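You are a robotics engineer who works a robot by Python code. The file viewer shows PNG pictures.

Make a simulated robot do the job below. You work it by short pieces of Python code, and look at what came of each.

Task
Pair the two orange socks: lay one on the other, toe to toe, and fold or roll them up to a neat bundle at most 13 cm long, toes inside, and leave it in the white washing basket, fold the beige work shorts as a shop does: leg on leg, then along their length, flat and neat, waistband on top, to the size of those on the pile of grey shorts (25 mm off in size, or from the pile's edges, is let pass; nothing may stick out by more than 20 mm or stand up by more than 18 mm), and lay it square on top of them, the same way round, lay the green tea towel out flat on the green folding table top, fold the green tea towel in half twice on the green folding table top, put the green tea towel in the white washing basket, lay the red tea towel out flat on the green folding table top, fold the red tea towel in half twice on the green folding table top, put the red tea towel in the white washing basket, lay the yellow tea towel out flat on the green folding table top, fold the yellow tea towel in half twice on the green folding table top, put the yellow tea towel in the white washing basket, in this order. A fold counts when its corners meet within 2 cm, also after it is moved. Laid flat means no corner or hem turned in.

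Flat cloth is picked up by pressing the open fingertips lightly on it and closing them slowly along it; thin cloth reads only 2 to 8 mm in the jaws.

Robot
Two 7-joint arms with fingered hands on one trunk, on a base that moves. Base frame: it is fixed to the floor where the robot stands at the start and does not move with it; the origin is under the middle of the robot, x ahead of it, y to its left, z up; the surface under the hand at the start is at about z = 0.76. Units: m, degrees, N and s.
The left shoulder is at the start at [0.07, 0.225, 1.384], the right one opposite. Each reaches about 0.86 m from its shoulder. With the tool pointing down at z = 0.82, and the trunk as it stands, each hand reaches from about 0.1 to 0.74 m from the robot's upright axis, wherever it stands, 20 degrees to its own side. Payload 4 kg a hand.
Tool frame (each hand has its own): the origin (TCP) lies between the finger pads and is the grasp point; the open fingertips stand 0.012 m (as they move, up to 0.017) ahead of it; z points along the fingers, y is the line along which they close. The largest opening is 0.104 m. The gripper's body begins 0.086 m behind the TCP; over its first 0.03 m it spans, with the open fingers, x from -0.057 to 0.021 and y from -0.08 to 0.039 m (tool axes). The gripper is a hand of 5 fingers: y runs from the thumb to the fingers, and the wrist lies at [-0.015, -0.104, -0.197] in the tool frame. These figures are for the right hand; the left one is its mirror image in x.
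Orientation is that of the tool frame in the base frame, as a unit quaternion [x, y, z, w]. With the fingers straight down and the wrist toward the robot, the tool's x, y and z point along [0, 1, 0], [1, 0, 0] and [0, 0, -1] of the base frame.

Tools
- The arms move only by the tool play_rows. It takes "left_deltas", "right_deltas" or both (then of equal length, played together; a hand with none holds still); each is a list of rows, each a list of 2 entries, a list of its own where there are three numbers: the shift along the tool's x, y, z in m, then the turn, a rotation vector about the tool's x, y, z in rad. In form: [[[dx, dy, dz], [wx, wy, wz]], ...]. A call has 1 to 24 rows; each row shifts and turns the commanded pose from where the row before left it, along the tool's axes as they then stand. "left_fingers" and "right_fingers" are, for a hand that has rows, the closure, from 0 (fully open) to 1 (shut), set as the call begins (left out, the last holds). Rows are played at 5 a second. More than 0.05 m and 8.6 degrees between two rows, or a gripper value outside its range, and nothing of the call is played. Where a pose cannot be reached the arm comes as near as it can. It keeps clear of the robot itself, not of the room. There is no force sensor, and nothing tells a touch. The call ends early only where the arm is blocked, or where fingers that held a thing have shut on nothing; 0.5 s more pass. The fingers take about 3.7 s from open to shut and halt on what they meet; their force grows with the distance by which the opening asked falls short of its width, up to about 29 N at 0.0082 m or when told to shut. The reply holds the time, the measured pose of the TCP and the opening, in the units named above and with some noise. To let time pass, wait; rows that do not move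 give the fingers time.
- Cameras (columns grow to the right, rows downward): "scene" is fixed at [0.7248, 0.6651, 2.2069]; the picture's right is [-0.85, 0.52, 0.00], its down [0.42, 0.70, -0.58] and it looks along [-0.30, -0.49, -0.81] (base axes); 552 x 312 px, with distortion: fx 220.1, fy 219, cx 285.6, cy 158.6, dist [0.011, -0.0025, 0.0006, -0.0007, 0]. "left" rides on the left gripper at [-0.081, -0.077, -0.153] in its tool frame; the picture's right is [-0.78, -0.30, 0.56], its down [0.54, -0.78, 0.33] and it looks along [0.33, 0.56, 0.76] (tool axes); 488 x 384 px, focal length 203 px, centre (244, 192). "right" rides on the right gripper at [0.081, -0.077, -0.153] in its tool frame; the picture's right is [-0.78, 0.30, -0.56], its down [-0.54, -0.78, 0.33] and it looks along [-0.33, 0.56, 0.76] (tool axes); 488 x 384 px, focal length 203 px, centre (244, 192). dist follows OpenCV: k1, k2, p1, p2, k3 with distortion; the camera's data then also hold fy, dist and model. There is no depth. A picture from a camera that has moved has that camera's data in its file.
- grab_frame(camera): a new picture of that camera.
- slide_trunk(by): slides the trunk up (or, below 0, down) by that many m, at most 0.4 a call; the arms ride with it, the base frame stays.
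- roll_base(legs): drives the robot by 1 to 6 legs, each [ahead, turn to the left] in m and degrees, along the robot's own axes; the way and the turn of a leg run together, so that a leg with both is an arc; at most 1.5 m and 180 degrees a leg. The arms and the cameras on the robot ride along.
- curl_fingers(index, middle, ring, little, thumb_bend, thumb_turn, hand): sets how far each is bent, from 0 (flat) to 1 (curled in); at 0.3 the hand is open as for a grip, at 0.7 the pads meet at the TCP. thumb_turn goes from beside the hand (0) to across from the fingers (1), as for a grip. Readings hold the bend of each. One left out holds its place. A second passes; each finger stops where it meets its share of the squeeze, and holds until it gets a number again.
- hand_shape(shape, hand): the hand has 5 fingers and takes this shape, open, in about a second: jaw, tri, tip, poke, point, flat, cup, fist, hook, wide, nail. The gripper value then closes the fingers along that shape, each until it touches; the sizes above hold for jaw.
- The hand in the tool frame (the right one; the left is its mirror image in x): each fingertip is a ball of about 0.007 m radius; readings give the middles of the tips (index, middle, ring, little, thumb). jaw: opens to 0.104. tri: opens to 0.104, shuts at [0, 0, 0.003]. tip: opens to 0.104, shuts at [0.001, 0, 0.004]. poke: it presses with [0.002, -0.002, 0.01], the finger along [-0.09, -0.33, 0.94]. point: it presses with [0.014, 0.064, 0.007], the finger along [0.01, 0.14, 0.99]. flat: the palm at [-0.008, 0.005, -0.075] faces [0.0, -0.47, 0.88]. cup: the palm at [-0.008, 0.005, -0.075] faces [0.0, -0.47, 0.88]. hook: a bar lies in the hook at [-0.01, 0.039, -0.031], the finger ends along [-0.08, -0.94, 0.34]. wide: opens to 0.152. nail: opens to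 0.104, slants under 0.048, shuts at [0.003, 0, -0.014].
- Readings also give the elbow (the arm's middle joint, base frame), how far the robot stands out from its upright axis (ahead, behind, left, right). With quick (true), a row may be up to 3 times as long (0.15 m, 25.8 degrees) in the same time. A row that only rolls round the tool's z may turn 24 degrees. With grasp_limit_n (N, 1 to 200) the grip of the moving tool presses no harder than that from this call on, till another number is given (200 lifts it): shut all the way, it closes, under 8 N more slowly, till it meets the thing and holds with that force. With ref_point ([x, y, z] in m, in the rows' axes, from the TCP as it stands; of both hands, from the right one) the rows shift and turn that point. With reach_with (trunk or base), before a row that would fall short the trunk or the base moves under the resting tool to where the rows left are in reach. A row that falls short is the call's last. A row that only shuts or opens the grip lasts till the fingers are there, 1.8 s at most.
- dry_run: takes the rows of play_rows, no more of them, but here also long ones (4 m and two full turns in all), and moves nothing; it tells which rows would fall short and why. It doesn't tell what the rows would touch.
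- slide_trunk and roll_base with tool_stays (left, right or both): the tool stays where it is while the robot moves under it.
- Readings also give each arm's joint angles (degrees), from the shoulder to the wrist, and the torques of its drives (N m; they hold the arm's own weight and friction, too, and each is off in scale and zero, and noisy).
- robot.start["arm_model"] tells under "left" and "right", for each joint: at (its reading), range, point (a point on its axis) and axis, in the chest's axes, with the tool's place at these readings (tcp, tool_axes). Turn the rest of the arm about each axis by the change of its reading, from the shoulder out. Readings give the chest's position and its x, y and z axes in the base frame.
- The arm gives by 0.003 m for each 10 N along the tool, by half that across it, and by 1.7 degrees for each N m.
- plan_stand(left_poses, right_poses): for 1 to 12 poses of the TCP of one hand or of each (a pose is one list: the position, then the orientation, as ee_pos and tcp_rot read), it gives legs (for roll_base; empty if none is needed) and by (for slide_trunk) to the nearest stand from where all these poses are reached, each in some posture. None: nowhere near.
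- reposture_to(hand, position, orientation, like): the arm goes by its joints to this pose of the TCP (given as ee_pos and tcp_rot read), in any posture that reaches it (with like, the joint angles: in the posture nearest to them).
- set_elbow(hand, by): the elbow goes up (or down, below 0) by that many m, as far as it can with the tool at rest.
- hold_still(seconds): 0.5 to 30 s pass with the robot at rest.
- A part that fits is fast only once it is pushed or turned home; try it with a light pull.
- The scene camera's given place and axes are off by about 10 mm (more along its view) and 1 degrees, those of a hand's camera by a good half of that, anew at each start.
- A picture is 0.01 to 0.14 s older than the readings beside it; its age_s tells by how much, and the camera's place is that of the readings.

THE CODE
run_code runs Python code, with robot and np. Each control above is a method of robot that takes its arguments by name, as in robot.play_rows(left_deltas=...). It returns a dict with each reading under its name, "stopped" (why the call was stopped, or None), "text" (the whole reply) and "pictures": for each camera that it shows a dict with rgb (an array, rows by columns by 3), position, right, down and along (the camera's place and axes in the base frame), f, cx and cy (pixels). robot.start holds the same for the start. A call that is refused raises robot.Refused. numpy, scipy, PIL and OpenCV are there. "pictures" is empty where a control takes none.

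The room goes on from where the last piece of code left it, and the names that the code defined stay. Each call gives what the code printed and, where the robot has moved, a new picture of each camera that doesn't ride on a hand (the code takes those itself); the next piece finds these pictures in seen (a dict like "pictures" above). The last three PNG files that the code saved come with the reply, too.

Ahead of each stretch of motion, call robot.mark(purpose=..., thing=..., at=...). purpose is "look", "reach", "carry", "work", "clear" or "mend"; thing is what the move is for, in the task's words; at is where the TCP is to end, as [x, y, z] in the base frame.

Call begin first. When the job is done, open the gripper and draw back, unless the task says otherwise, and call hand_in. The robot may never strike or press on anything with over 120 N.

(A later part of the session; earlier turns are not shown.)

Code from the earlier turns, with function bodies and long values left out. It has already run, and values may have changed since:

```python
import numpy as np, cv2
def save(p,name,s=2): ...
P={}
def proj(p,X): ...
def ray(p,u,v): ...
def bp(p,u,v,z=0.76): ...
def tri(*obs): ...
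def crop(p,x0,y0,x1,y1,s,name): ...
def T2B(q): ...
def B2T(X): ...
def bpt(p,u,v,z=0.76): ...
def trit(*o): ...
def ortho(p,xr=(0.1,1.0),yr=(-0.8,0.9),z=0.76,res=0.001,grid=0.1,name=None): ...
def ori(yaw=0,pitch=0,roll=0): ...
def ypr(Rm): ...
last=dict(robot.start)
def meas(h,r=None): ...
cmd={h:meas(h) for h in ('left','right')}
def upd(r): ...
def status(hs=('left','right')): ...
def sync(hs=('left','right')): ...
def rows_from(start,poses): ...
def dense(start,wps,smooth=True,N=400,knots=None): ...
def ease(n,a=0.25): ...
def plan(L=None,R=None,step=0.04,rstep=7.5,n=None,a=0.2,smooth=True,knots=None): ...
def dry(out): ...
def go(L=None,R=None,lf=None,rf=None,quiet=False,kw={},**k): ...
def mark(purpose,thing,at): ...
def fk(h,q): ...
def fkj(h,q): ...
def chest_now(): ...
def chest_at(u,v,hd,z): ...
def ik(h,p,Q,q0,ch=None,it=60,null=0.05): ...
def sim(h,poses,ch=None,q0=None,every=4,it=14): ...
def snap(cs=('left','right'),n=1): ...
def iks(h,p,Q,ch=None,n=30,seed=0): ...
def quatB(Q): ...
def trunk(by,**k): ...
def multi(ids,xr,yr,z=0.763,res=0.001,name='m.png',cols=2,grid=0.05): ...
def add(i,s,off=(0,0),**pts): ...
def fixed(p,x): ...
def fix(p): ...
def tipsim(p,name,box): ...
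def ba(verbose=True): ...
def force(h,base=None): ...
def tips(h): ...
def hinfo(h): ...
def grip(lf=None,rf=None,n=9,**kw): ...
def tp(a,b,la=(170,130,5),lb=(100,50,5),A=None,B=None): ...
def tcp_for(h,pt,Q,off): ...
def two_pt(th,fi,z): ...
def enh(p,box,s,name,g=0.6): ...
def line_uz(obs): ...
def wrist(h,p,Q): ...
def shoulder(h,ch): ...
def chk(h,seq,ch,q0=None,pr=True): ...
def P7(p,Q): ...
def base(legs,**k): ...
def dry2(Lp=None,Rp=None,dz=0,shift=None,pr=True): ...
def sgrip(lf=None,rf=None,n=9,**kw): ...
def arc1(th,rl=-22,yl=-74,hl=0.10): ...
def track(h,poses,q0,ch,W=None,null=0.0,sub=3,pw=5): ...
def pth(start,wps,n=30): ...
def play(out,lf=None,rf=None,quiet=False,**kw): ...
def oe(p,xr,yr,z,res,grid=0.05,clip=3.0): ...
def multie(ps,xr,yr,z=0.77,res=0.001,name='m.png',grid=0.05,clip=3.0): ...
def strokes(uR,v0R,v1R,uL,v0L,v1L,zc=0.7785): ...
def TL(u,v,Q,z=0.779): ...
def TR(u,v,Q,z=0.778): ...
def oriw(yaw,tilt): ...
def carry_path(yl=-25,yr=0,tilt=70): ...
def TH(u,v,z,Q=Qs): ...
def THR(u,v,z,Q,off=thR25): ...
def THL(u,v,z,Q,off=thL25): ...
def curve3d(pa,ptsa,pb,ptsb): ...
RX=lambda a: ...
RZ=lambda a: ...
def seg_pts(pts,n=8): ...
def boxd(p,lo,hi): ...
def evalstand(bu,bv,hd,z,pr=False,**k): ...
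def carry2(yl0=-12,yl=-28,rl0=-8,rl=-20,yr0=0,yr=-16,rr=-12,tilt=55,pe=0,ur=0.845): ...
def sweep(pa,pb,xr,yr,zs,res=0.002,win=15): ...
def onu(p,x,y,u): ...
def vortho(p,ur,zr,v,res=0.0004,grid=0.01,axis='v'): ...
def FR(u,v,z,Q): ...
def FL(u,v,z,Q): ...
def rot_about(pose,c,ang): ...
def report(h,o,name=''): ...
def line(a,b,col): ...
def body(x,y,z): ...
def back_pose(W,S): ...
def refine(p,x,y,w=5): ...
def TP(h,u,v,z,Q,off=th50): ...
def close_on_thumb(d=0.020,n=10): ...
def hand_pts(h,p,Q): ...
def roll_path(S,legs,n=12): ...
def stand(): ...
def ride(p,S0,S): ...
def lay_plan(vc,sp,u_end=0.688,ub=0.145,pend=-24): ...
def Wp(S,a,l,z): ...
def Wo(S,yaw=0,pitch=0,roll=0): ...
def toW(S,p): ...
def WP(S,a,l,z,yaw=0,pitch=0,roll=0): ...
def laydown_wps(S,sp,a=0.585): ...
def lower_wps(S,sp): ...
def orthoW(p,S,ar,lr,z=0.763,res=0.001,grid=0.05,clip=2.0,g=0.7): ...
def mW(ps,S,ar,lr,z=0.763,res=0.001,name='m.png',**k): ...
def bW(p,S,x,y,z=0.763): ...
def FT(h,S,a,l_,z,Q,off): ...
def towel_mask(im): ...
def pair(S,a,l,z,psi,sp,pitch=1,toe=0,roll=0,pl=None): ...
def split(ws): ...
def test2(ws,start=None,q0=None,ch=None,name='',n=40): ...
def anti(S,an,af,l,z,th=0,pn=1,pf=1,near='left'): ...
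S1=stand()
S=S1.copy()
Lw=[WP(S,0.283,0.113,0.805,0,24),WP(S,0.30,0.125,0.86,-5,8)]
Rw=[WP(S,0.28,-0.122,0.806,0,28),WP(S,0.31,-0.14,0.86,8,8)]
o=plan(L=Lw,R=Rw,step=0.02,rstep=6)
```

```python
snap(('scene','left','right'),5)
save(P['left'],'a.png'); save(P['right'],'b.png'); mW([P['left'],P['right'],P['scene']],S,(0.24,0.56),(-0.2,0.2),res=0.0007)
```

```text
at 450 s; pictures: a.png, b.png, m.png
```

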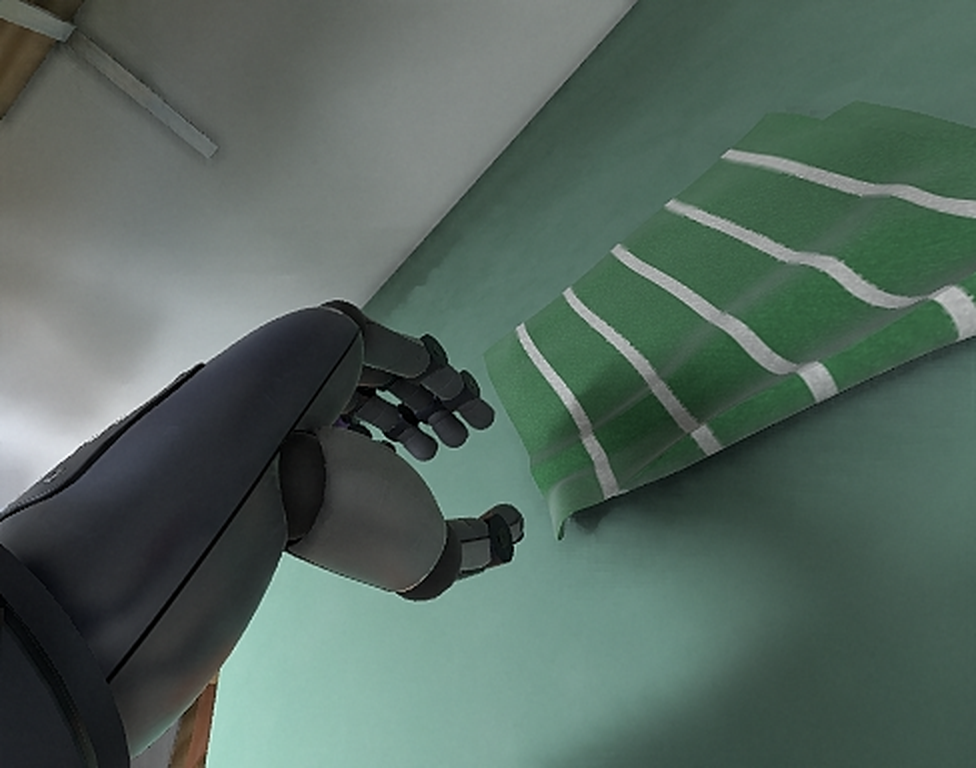

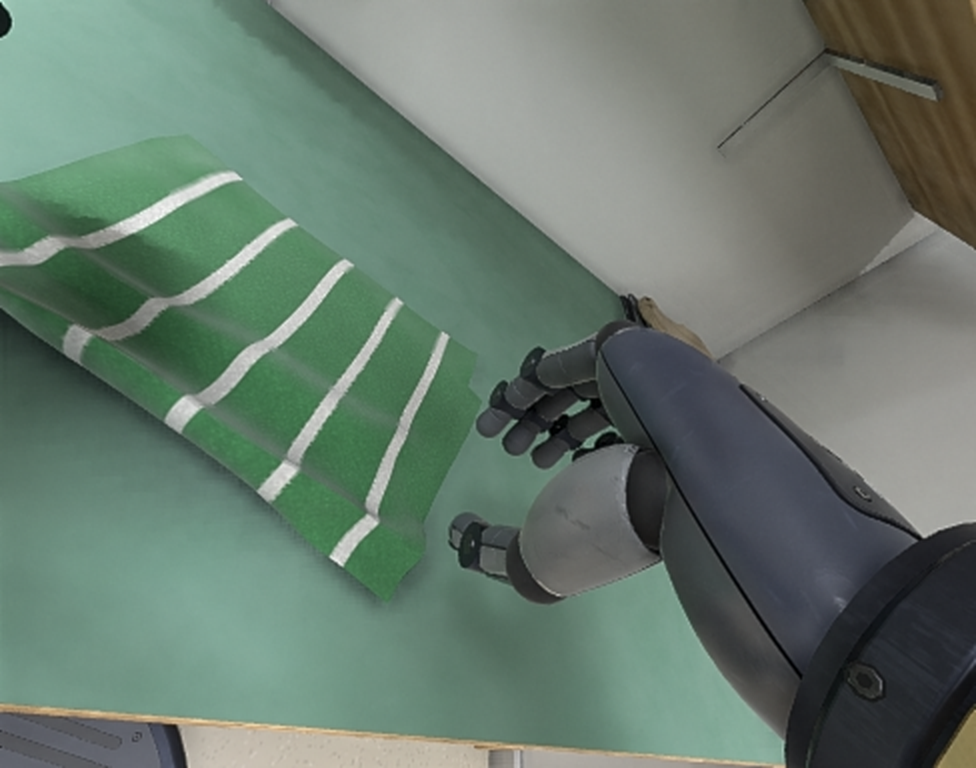

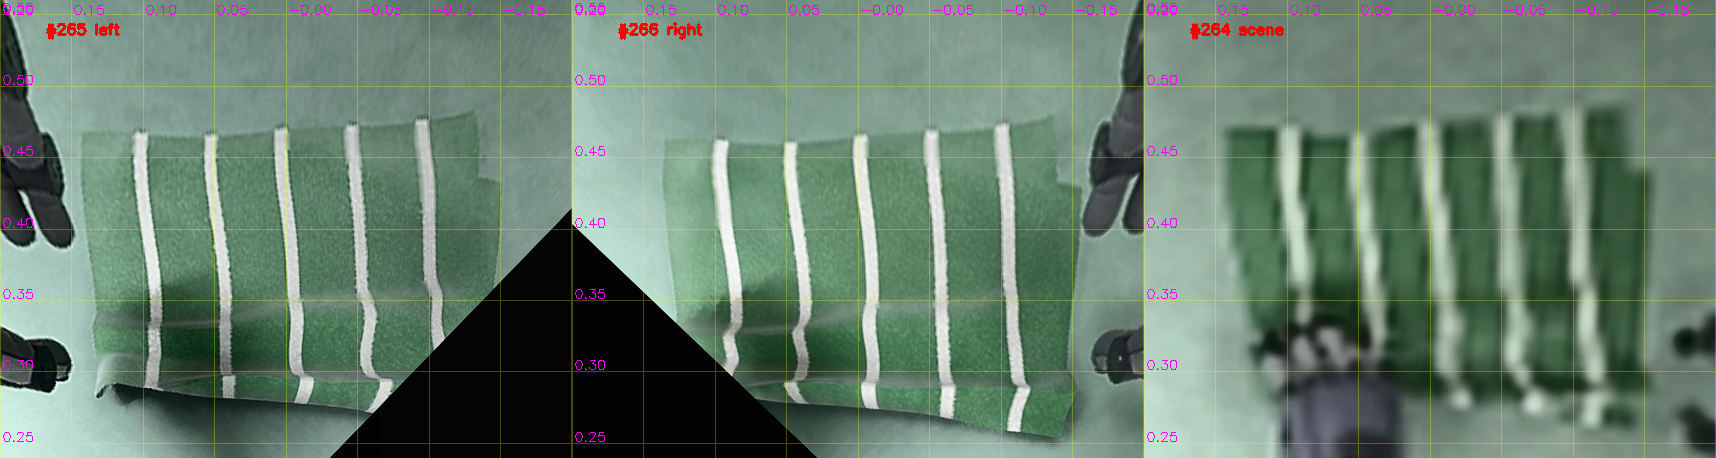

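```python
th=np.array(last['right_fingertips'][4]); print(th)
Qd=Wo(S,4,14)
Rw=[WP(S,0.38,-0.125,0.845,6,14),FT('right',S,0.471,-0.105,0.775,Qd,th)]
o=plan(R=Rw,step=0.03)
if dry2(None,o['right']):
    mark('mend','green tea towel',Rw[-1][0]); play(o); hinfo('right'); tb={h:np.array(last[h+'_joint torques']) for h in cmd}
    snap(('scene','left','right'),5)
    save(P['right'],'b.png'); mW([P['left'],P['right'],P['scene']],S,(0.36,0.56),(-0.2,0.0),res=0.0004,grid=0.02)
```

```text
[ 0.0004 -0.0261  0.003 ]
   every row is in reach
right T [ 0.5252 -0.0012  0.7924] ypr [-9.7 14.2  0.2] err mm [ 0.9 -0.3  1.2] gap 0.0352 elbow [ 0.124 -0.174  0.943] q [12.7, 27.9, -48.2, 109.5, -12.0, -62.5, 55.5]
 t 452.8 base [0.1201, 0.1902, -28.1] chest [0.0662 0.2172 1.2311] stopped None
right tips tool [[0.0052, 0.0255, 0.0037], [-0.0109, 0.0249, 0.0035], [-0.028, 0.0251, 0.0011], [-0.0419, 0.0278, -0.0123], [0.0004, -0.0261, 0.003]] bend [0.56, 0.56, 0.57, 0.57, 0.57, 1.0] 
   tip bottom z [0.7881 0.7881 0.7904 0.804  0.7761] tau [8.61, 1.57, 3.18, 9.78, -0.7, 0.68, 0.02]
at 453 s; pictures: scene, b.png, m.png
```

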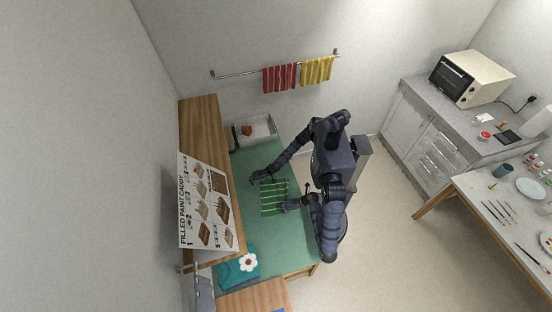

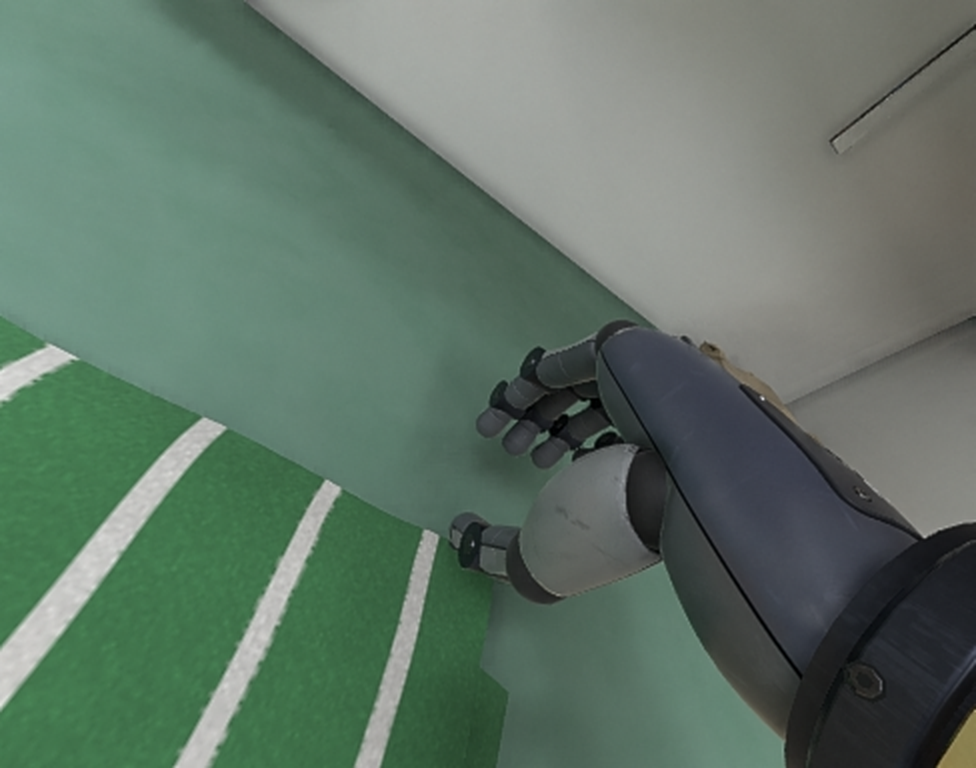

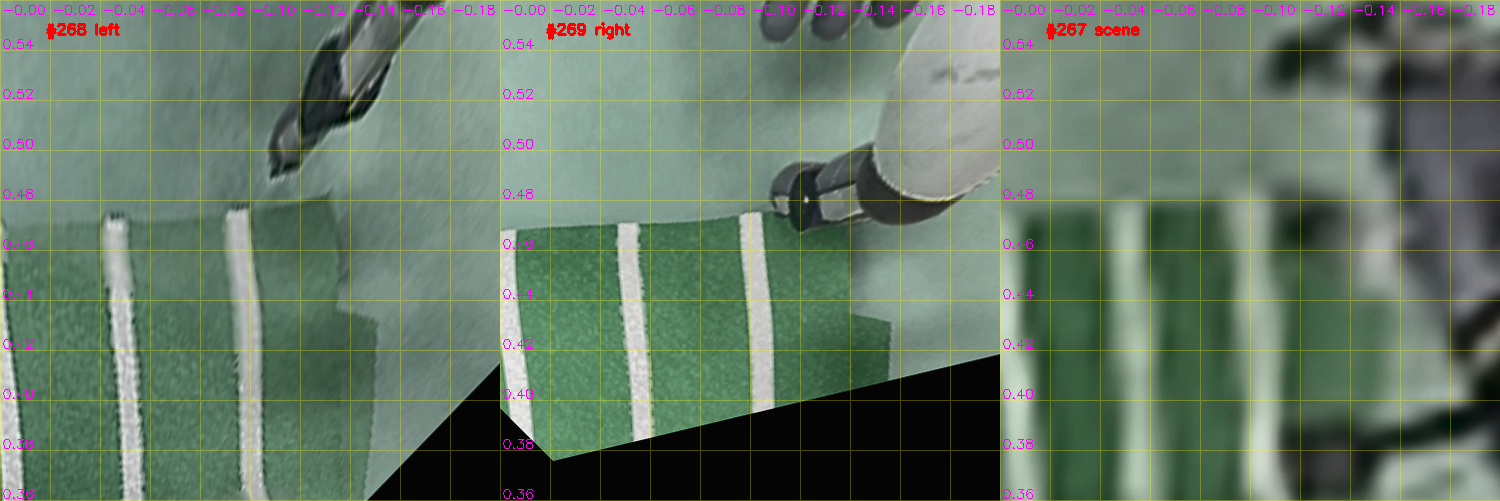

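```python
mark('mend','green tea towel',FT('right',S,0.444,-0.116,0.760,Qd,th)[0])
go(R=[FT('right',S,0.4695,-0.106,0.760,Qd,th)],n=4,quiet=True); hinfo('right'); print(force('right',tb['right']))
go(R=[FT('right',S,0.444,-0.117,0.760,Qd,th)],n=6,quiet=True); hinfo('right'); print(force('right',tb['right']))
snap(('scene','left','right'),5)
save(P['left'],'a.png'); save(P['right'],'b.png'); mW([P['left'],P['right'],P['scene']],S,(0.22,0.52),(-0.2,0.2),res=0.0007)
```

```text
right tips tool [[0.0052, 0.0255, 0.0037], [-0.0109, 0.0249, 0.0035], [-0.028, 0.0251, 0.0011], [-0.0419, 0.0278, -0.0123], [0.0004, -0.0261, 0.003]] bend [0.56, 0.56, 0.57, 0.57, 0.57, 1.0] 
   tip bottom z [0.7738 0.7738 0.7761 0.7897 0.7618] tau [7.74, 1.98, 2.7, 8.53, -0.49, 0.58, 0.01]
[ 1.1553 -0.1105 -3.3392]
right tips tool [[0.0052, 0.0255, 0.0037], [-0.0109, 0.0249, 0.0035], [-0.028, 0.0251, 0.0011], [-0.0419, 0.0278, -0.0123], [0.0005, -0.0245, 0.0026]] bend [0.56, 0.56, 0.57, 0.57, 0.57, 1.0] 
   tip bottom z [0.7736 0.7736 0.7759 0.7895 0.7623] tau [5.83, 2.44, 2.43, 8.15, -0.53, 0.28, -0.05]
[-2.5329 -0.768  -3.4362]
at 456 s; pictures: scene, a.png, b.png, m.png
```

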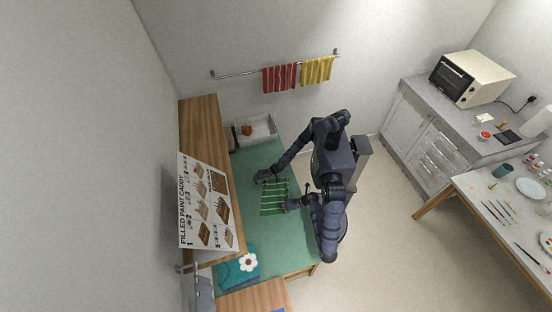

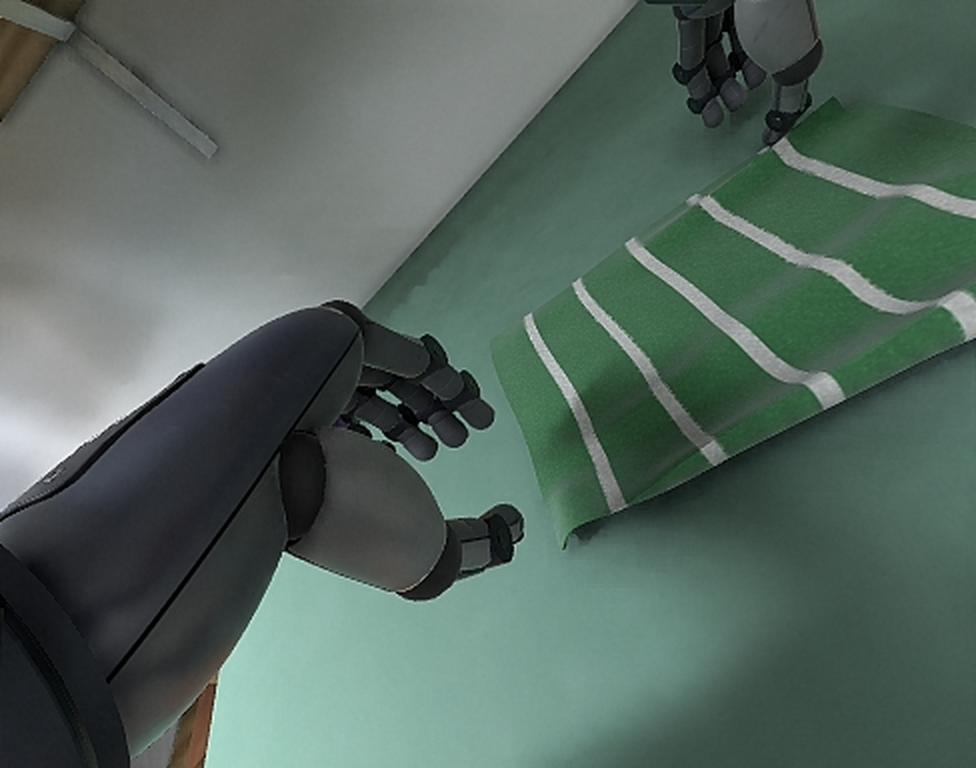

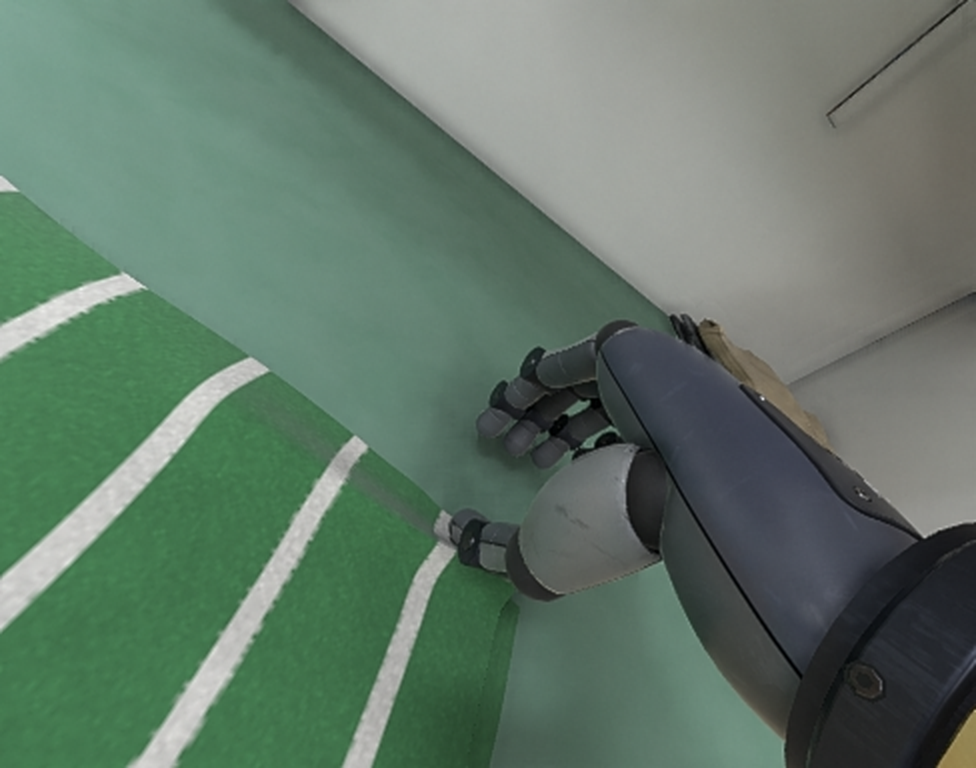

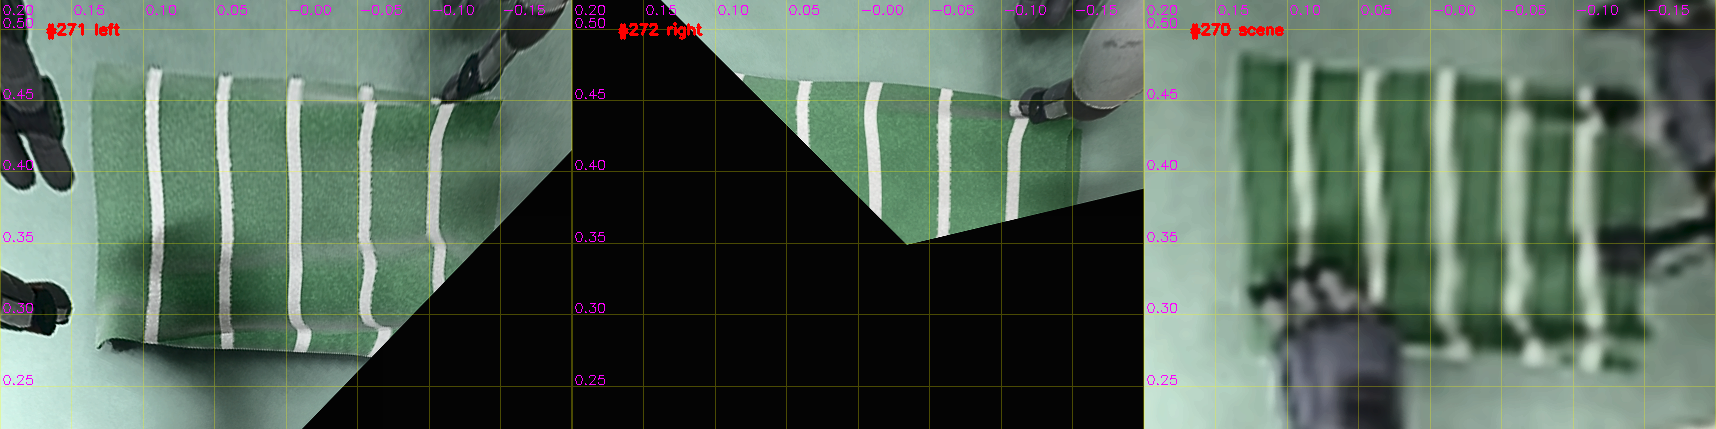

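```python
Qp=Wo(S,0,1.0)
Rw=[FT('right',S,0.445,-0.117,0.781,Wo(S,3,10),th),FT('right',S,0.424,-0.112,0.781,Qp,th)]
mark('mend','green tea towel',Rw[-1][0])
go(R=Rw,step=0.015,rstep=4); hinfo('right'); tb={h:np.array(last[h+'_joint torques']) for h in cmd}
snap(('scene','left','right'),5)
save(P['left'],'a.png'); save(P['right'],'b.png'); mW([P['left'],P['right'],P['scene']],S,(0.22,0.52),(-0.2,0.2),res=0.0007)
print([toW(S,t).round(4) for t in tips('right')])
```

```text
right T [0.4777 0.0013 0.792 ] ypr [-13.6   1.2   0.1] err mm [-0.3 -0.1  0.5] gap 0.0354 elbow [ 0.124 -0.175  0.943] q [12.7, 27.9, -46.7, 115.0, -1.4, -77.8, 53.0]
 t 457.0 base [0.1201, 0.1902, -28.1] chest [0.0662 0.2172 1.2306] stopped None
right tips tool [[0.0052, 0.0255, 0.0037], [-0.0109, 0.0249, 0.0035], [-0.028, 0.0251, 0.0011], [-0.0419, 0.0278, -0.0123], [-0.0001, -0.0268, 0.0022]] bend [0.56, 0.56, 0.57, 0.57, 0.57, 1.0] 
   tip bottom z [0.7819 0.782  0.7844 0.7979 0.7822] tau [9.04, 1.38, 3.32, 8.69, -0.62, 0.58, 0.0]
[array([ 0.4753, -0.1073,  0.7889]), array([ 0.4748, -0.1234,  0.789 ]), array([ 0.4749, -0.1405,  0.7914]), array([ 0.4774, -0.1544,  0.8049]), array([ 0.423 , -0.1127,  0.7892])]
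at 457 s; pictures: scene, a.png, b.png, m.png
```

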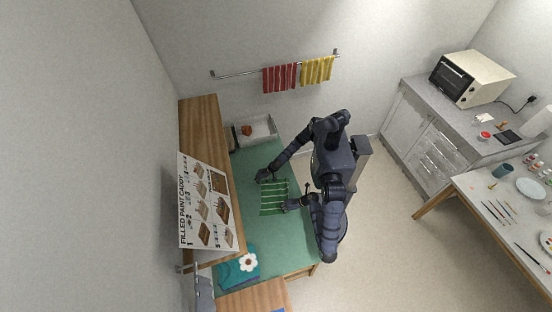

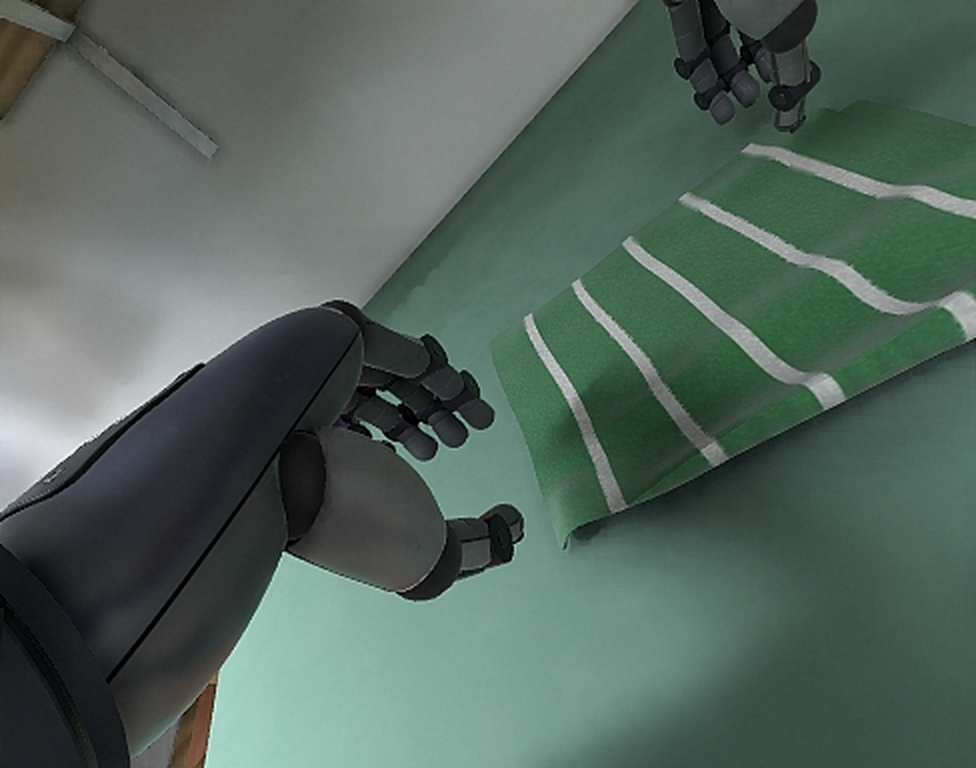

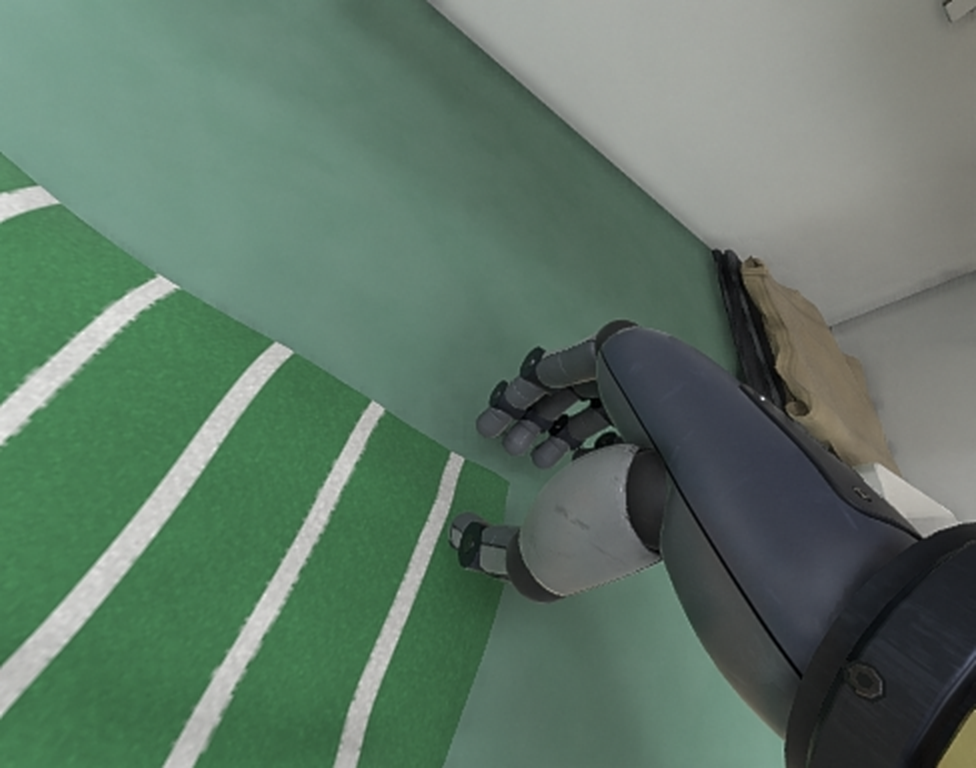

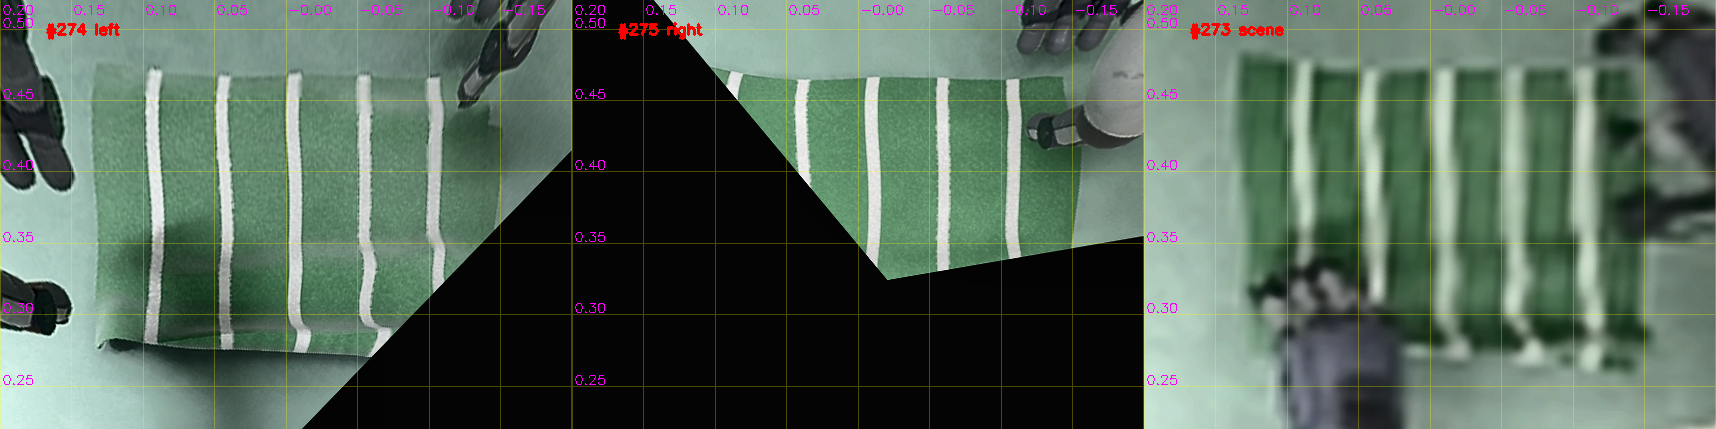

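```python
def pinch(poses,cl,d=None,n=8,nd=4):
    "poses: hand->(p,Q) pressed pose, reached first; then shut, the hand moving by d[h] along tool y"
    o={}
    for h,(p,Q) in poses.items():
        dd=0 if d is None else d[h]; o[h]=[(p+Q[:,1]*dd*min(1,(i+1)/nd),Q) for i in range(n)]
    try: play(o,lf=cl if 'left' in o else None,rf=cl if 'right' in o else None,quiet=True)
    except RuntimeError as e: print(e)
Qp=Wo(S,0,0.0)
pR=WP(S,0.4415,-0.116,0.7697,0,0.0)
mark('mend','green tea towel',pR[0])
go(R=[pR],rf=0.73,n=5,quiet=True); hinfo('right'); print(force('right',tb['right']),[toW(S,t).round(4) for t in tips('right')])
pinch({'right':pR},1.0,{'right':-0.014})
hinfo('right'); print(force('right',tb['right']),[toW(S,t).round(4) for t in tips('right')])
snap(('scene','left','right'),5)
save(P['left'],'a.png'); save(P['right'],'b.png'); mW([P['left'],P['right'],P['scene']],S,(0.22,0.52),(-0.2,0.2),res=0.0007)
```

```text
right tips tool [[0.0065, 0.0215, 0.0029], [-0.0094, 0.0212, 0.0039], [-0.028, 0.0215, 0.0012], [-0.0418, 0.0238, -0.0118], [-0.0016, -0.0198, 0.0016]] bend [0.6, 0.6, 0.59, 0.59, 0.59, 1.0] 
   tip bottom z [0.7623 0.7613 0.764  0.777  0.7634] tau [6.63, 1.96, 2.17, 7.68, -0.2, 0.42, -0.01]
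[-2.4464  0.1855 -2.9566] [array([ 0.4636, -0.1097,  0.7693]), array([ 0.4634, -0.1256,  0.7683]), array([ 0.4637, -0.1442,  0.771 ]), array([ 0.4659, -0.158 ,  0.784 ]), array([ 0.4223, -0.1179,  0.7704])]
right tips tool [[0.0068, 0.0057, 0.0055], [-0.0108, 0.0003, 0.002], [-0.0285, -0.0006, 0.0005], [-0.043, 0.0006, -0.0123], [-0.0011, 0.0009, 0.001]] bend [0.69, 0.72, 0.72, 0.72, 0.7, 1.0] 
   tip bottom z [0.76   0.7634 0.7648 0.7776 0.7644] tau [5.12, 1.88, 1.95, 7.68, -0.09, 0.54, 0.09]
[-4.5409  0.6159 -3.1807] [array([ 0.4342, -0.1101,  0.767 ]), array([ 0.4288, -0.1277,  0.7704]), array([ 0.4279, -0.1454,  0.7718]), array([ 0.4289, -0.16  ,  0.7846]), array([ 0.4294, -0.118 ,  0.7714])]
at 461 s; pictures: scene, a.png, b.png, m.png
```

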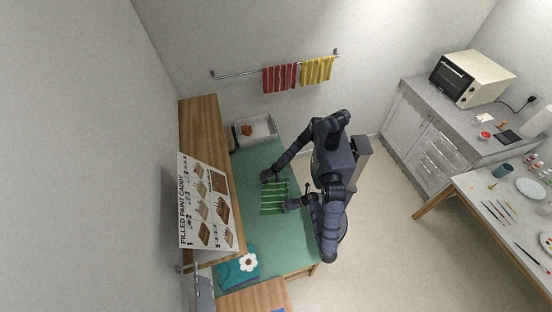

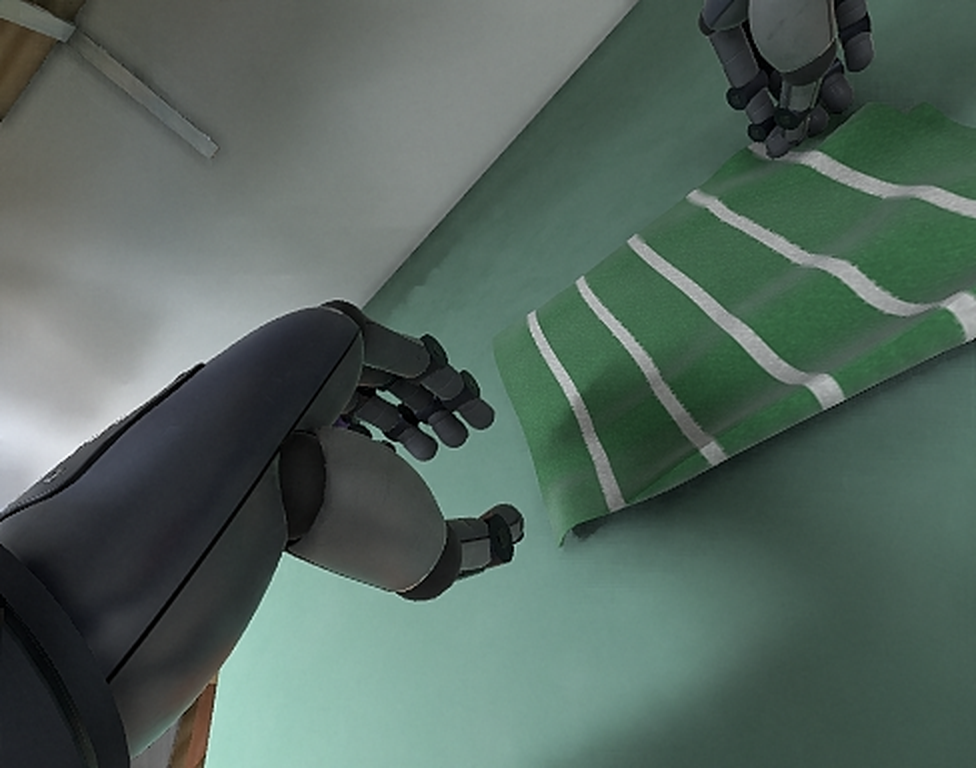

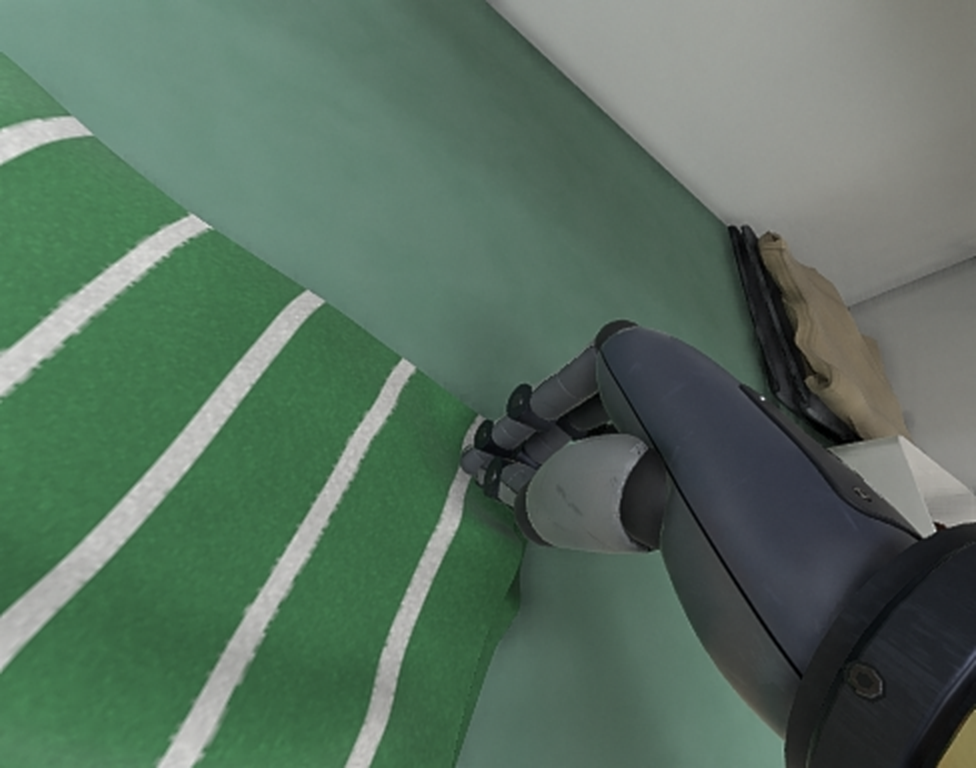

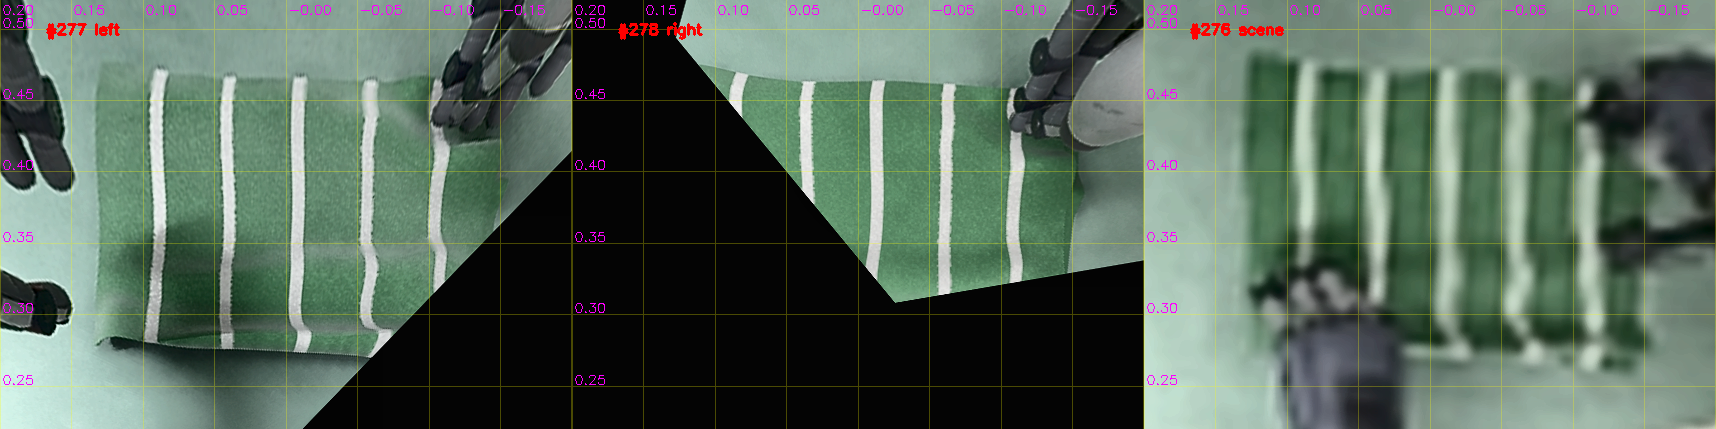

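```python
Qp=Wo(S,0,0.7)
Rw=[WP(S,0.428,-0.116,0.783,0,0.3),WP(S,0.427,-0.116,0.787,0,0.7)]
Lw=[WP(S,0.375,0.118,0.835,-2,6),WP(S,0.432,0.109,0.787,0,1.3)]
mark('mend','green tea towel',Lw[-1][0])
go(R=[Rw[0]],n=2,quiet=True)
o=plan(L=Lw,R=[Rw[1]],step=0.022)
if dry2(o['left'],o['right']):
    play(o,lf=0.52,rf=0.52); tb={h:np.array(last[h+'_joint torques']) for h in cmd}
    for h in cmd: print(h,[toW(S,t).round(4) for t in tips(h)])
    snap(('scene','left','right'),5)
    save(P['left'],'a.png'); save(P['right'],'b.png'); mW([P['left'],P['right']],S,(0.34,0.52),(-0.18,0.18),res=0.0005,grid=0.02)
```

```text
every row is in reach
left T [0.5131 0.2206 0.7869] ypr [-13.7   1.3  -0. ] err mm [ 0.3 -0.2 -0.1] gap 0.0492 elbow [0.347 0.565 0.982] q [24.0, 36.1, -64.8, 116.7, 1.1, -78.2, 69.6]
right T [0.4547 0.0032 0.7883] ypr [-13.6   0.8   0. ] err mm [-0.  -0.1  1.3] gap 0.05 elbow [ 0.105 -0.177  0.942] q [9.3, 29.2, -46.7, 117.9, -3.0, -78.1, 53.8]
 t 465.0 base [0.1201, 0.1902, -28.1] chest [0.0661 0.2173 1.2312] stopped None
left [array([0.4644, 0.1034, 0.7836]), array([0.4642, 0.1202, 0.7837]), array([0.4656, 0.1366, 0.788 ]), array([0.4661, 0.1508, 0.7999]), array([0.3992, 0.1082, 0.7833])]
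right [array([ 0.4593, -0.1097,  0.7853]), array([ 0.4592, -0.1272,  0.7851]), array([ 0.4596, -0.1445,  0.7886]), array([ 0.4614, -0.1582,  0.801 ]), array([ 0.3941, -0.1159,  0.7849])]
at 465 s; pictures: scene, a.png, b.png, m.png
```

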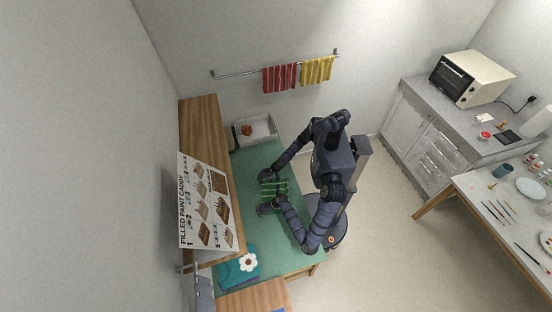

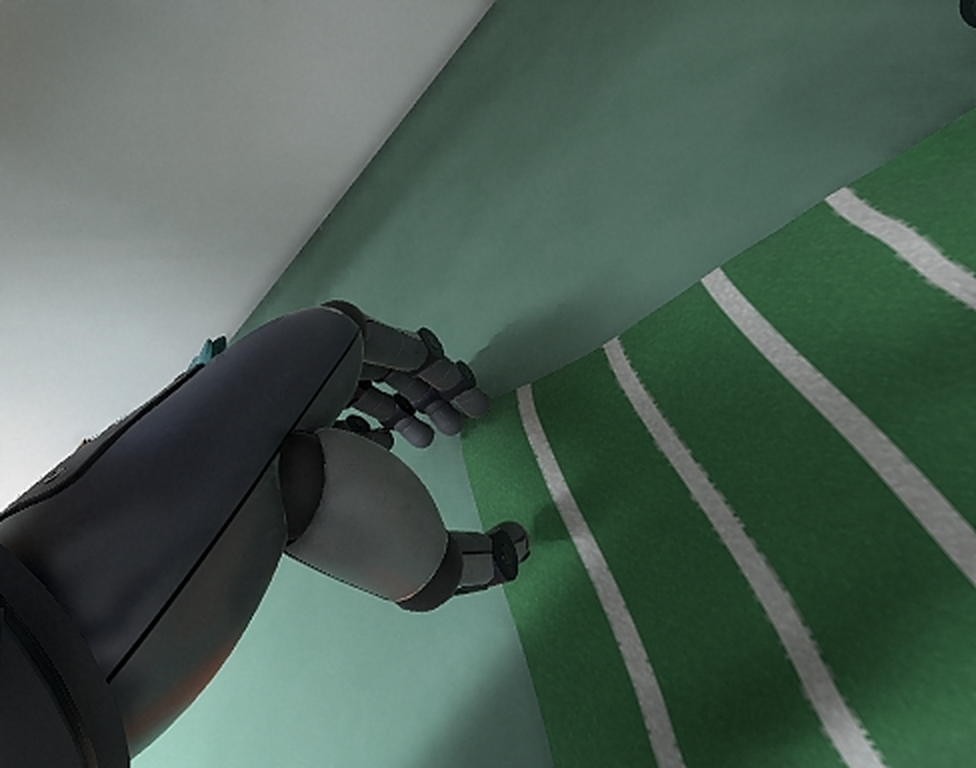

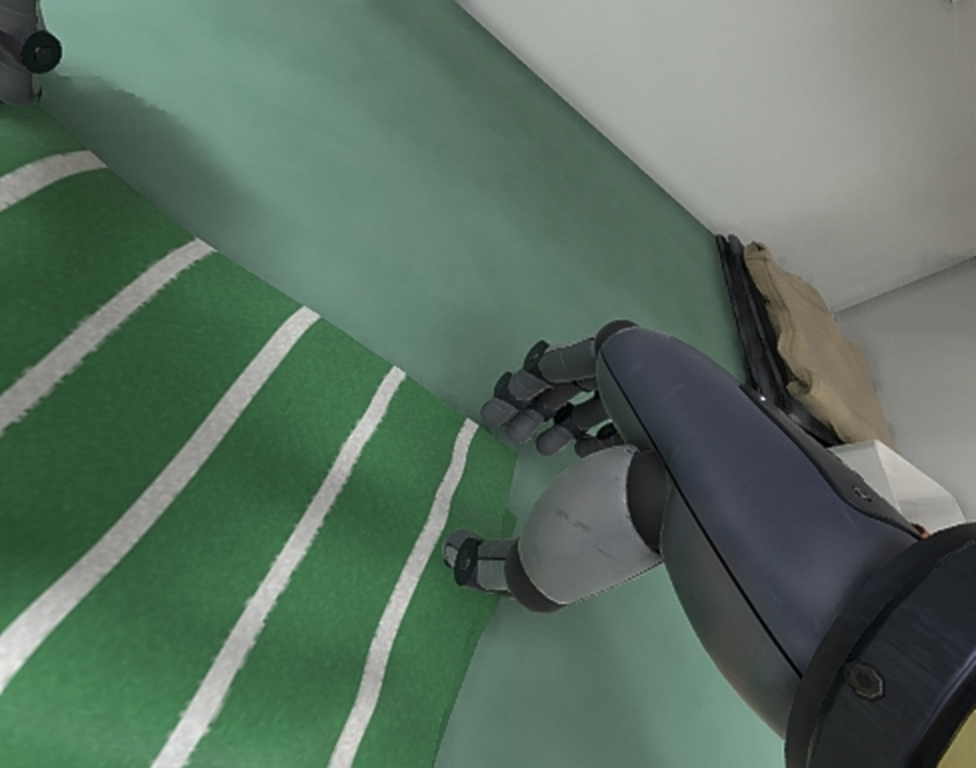

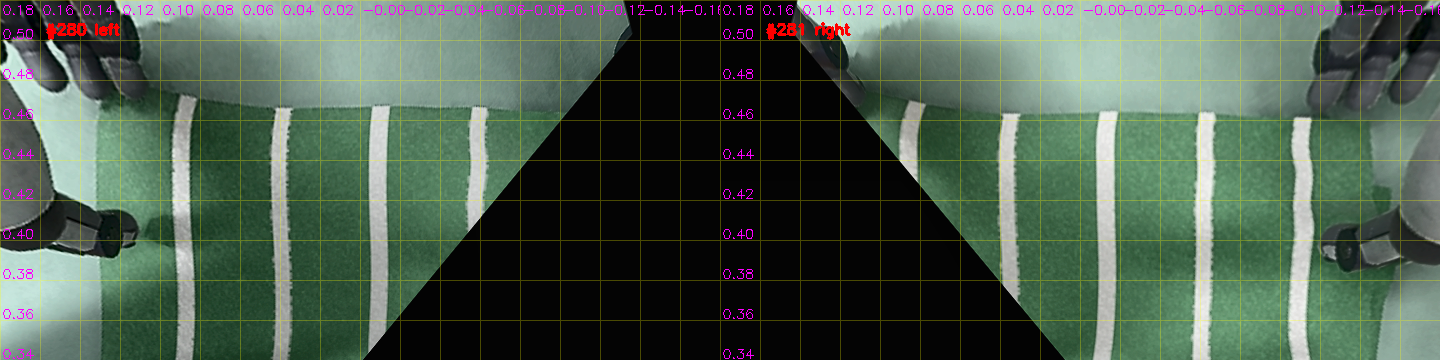

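```python
pL=WP(S,0.4345,0.109,0.7690,0,1.3); pR=WP(S,0.4215,-0.117,0.7690,0,0.5)
mark('mend','green tea towel',pL[0])
go(L=[pL],R=[pR],n=4,quiet=True)
for h in cmd: print(h,force(h,tb[h]),[toW(S,t).round(4) for t in tips(h)[[0,1,4]]])
pinch({'left':pL,'right':pR},1.0,{'left':-0.020,'right':-0.020},n=11,nd=7)
for h in cmd: print(h,force(h,tb[h]),[toW(S,t).round(4) for t in tips(h)[[0,1,4]]])
snap(('scene','left','right'),5)
save(P['left'],'a.png'); save(P['right'],'b.png'); mW([P['left'],P['right']],S,(0.34,0.52),(-0.18,0.18),res=0.0005,grid=0.02)
```

```text
left [-0.0259  0.0142 -7.693 ] [array([0.4663, 0.1027, 0.77  ]), array([0.4661, 0.1195, 0.7701]), array([0.4007, 0.1091, 0.7702])]
right [ 4.0818  0.9803 -9.2459] [array([ 0.4542, -0.1111,  0.7693]), array([ 0.4541, -0.1286,  0.769 ]), array([ 0.3891, -0.1171,  0.7686])]
left [-3.3563  3.4931 -8.877 ] [array([0.4175, 0.1008, 0.7704]), array([0.419 , 0.1183, 0.7709]), array([0.4043, 0.1079, 0.7718])]
right [ 2.5415 -0.5133 -9.5744] [array([ 0.4034, -0.1109,  0.7694]), array([ 0.4057, -0.1279,  0.769 ]), array([ 0.3903, -0.1173,  0.7697])]
at 469 s; pictures: scene, a.png, b.png, m.png
```

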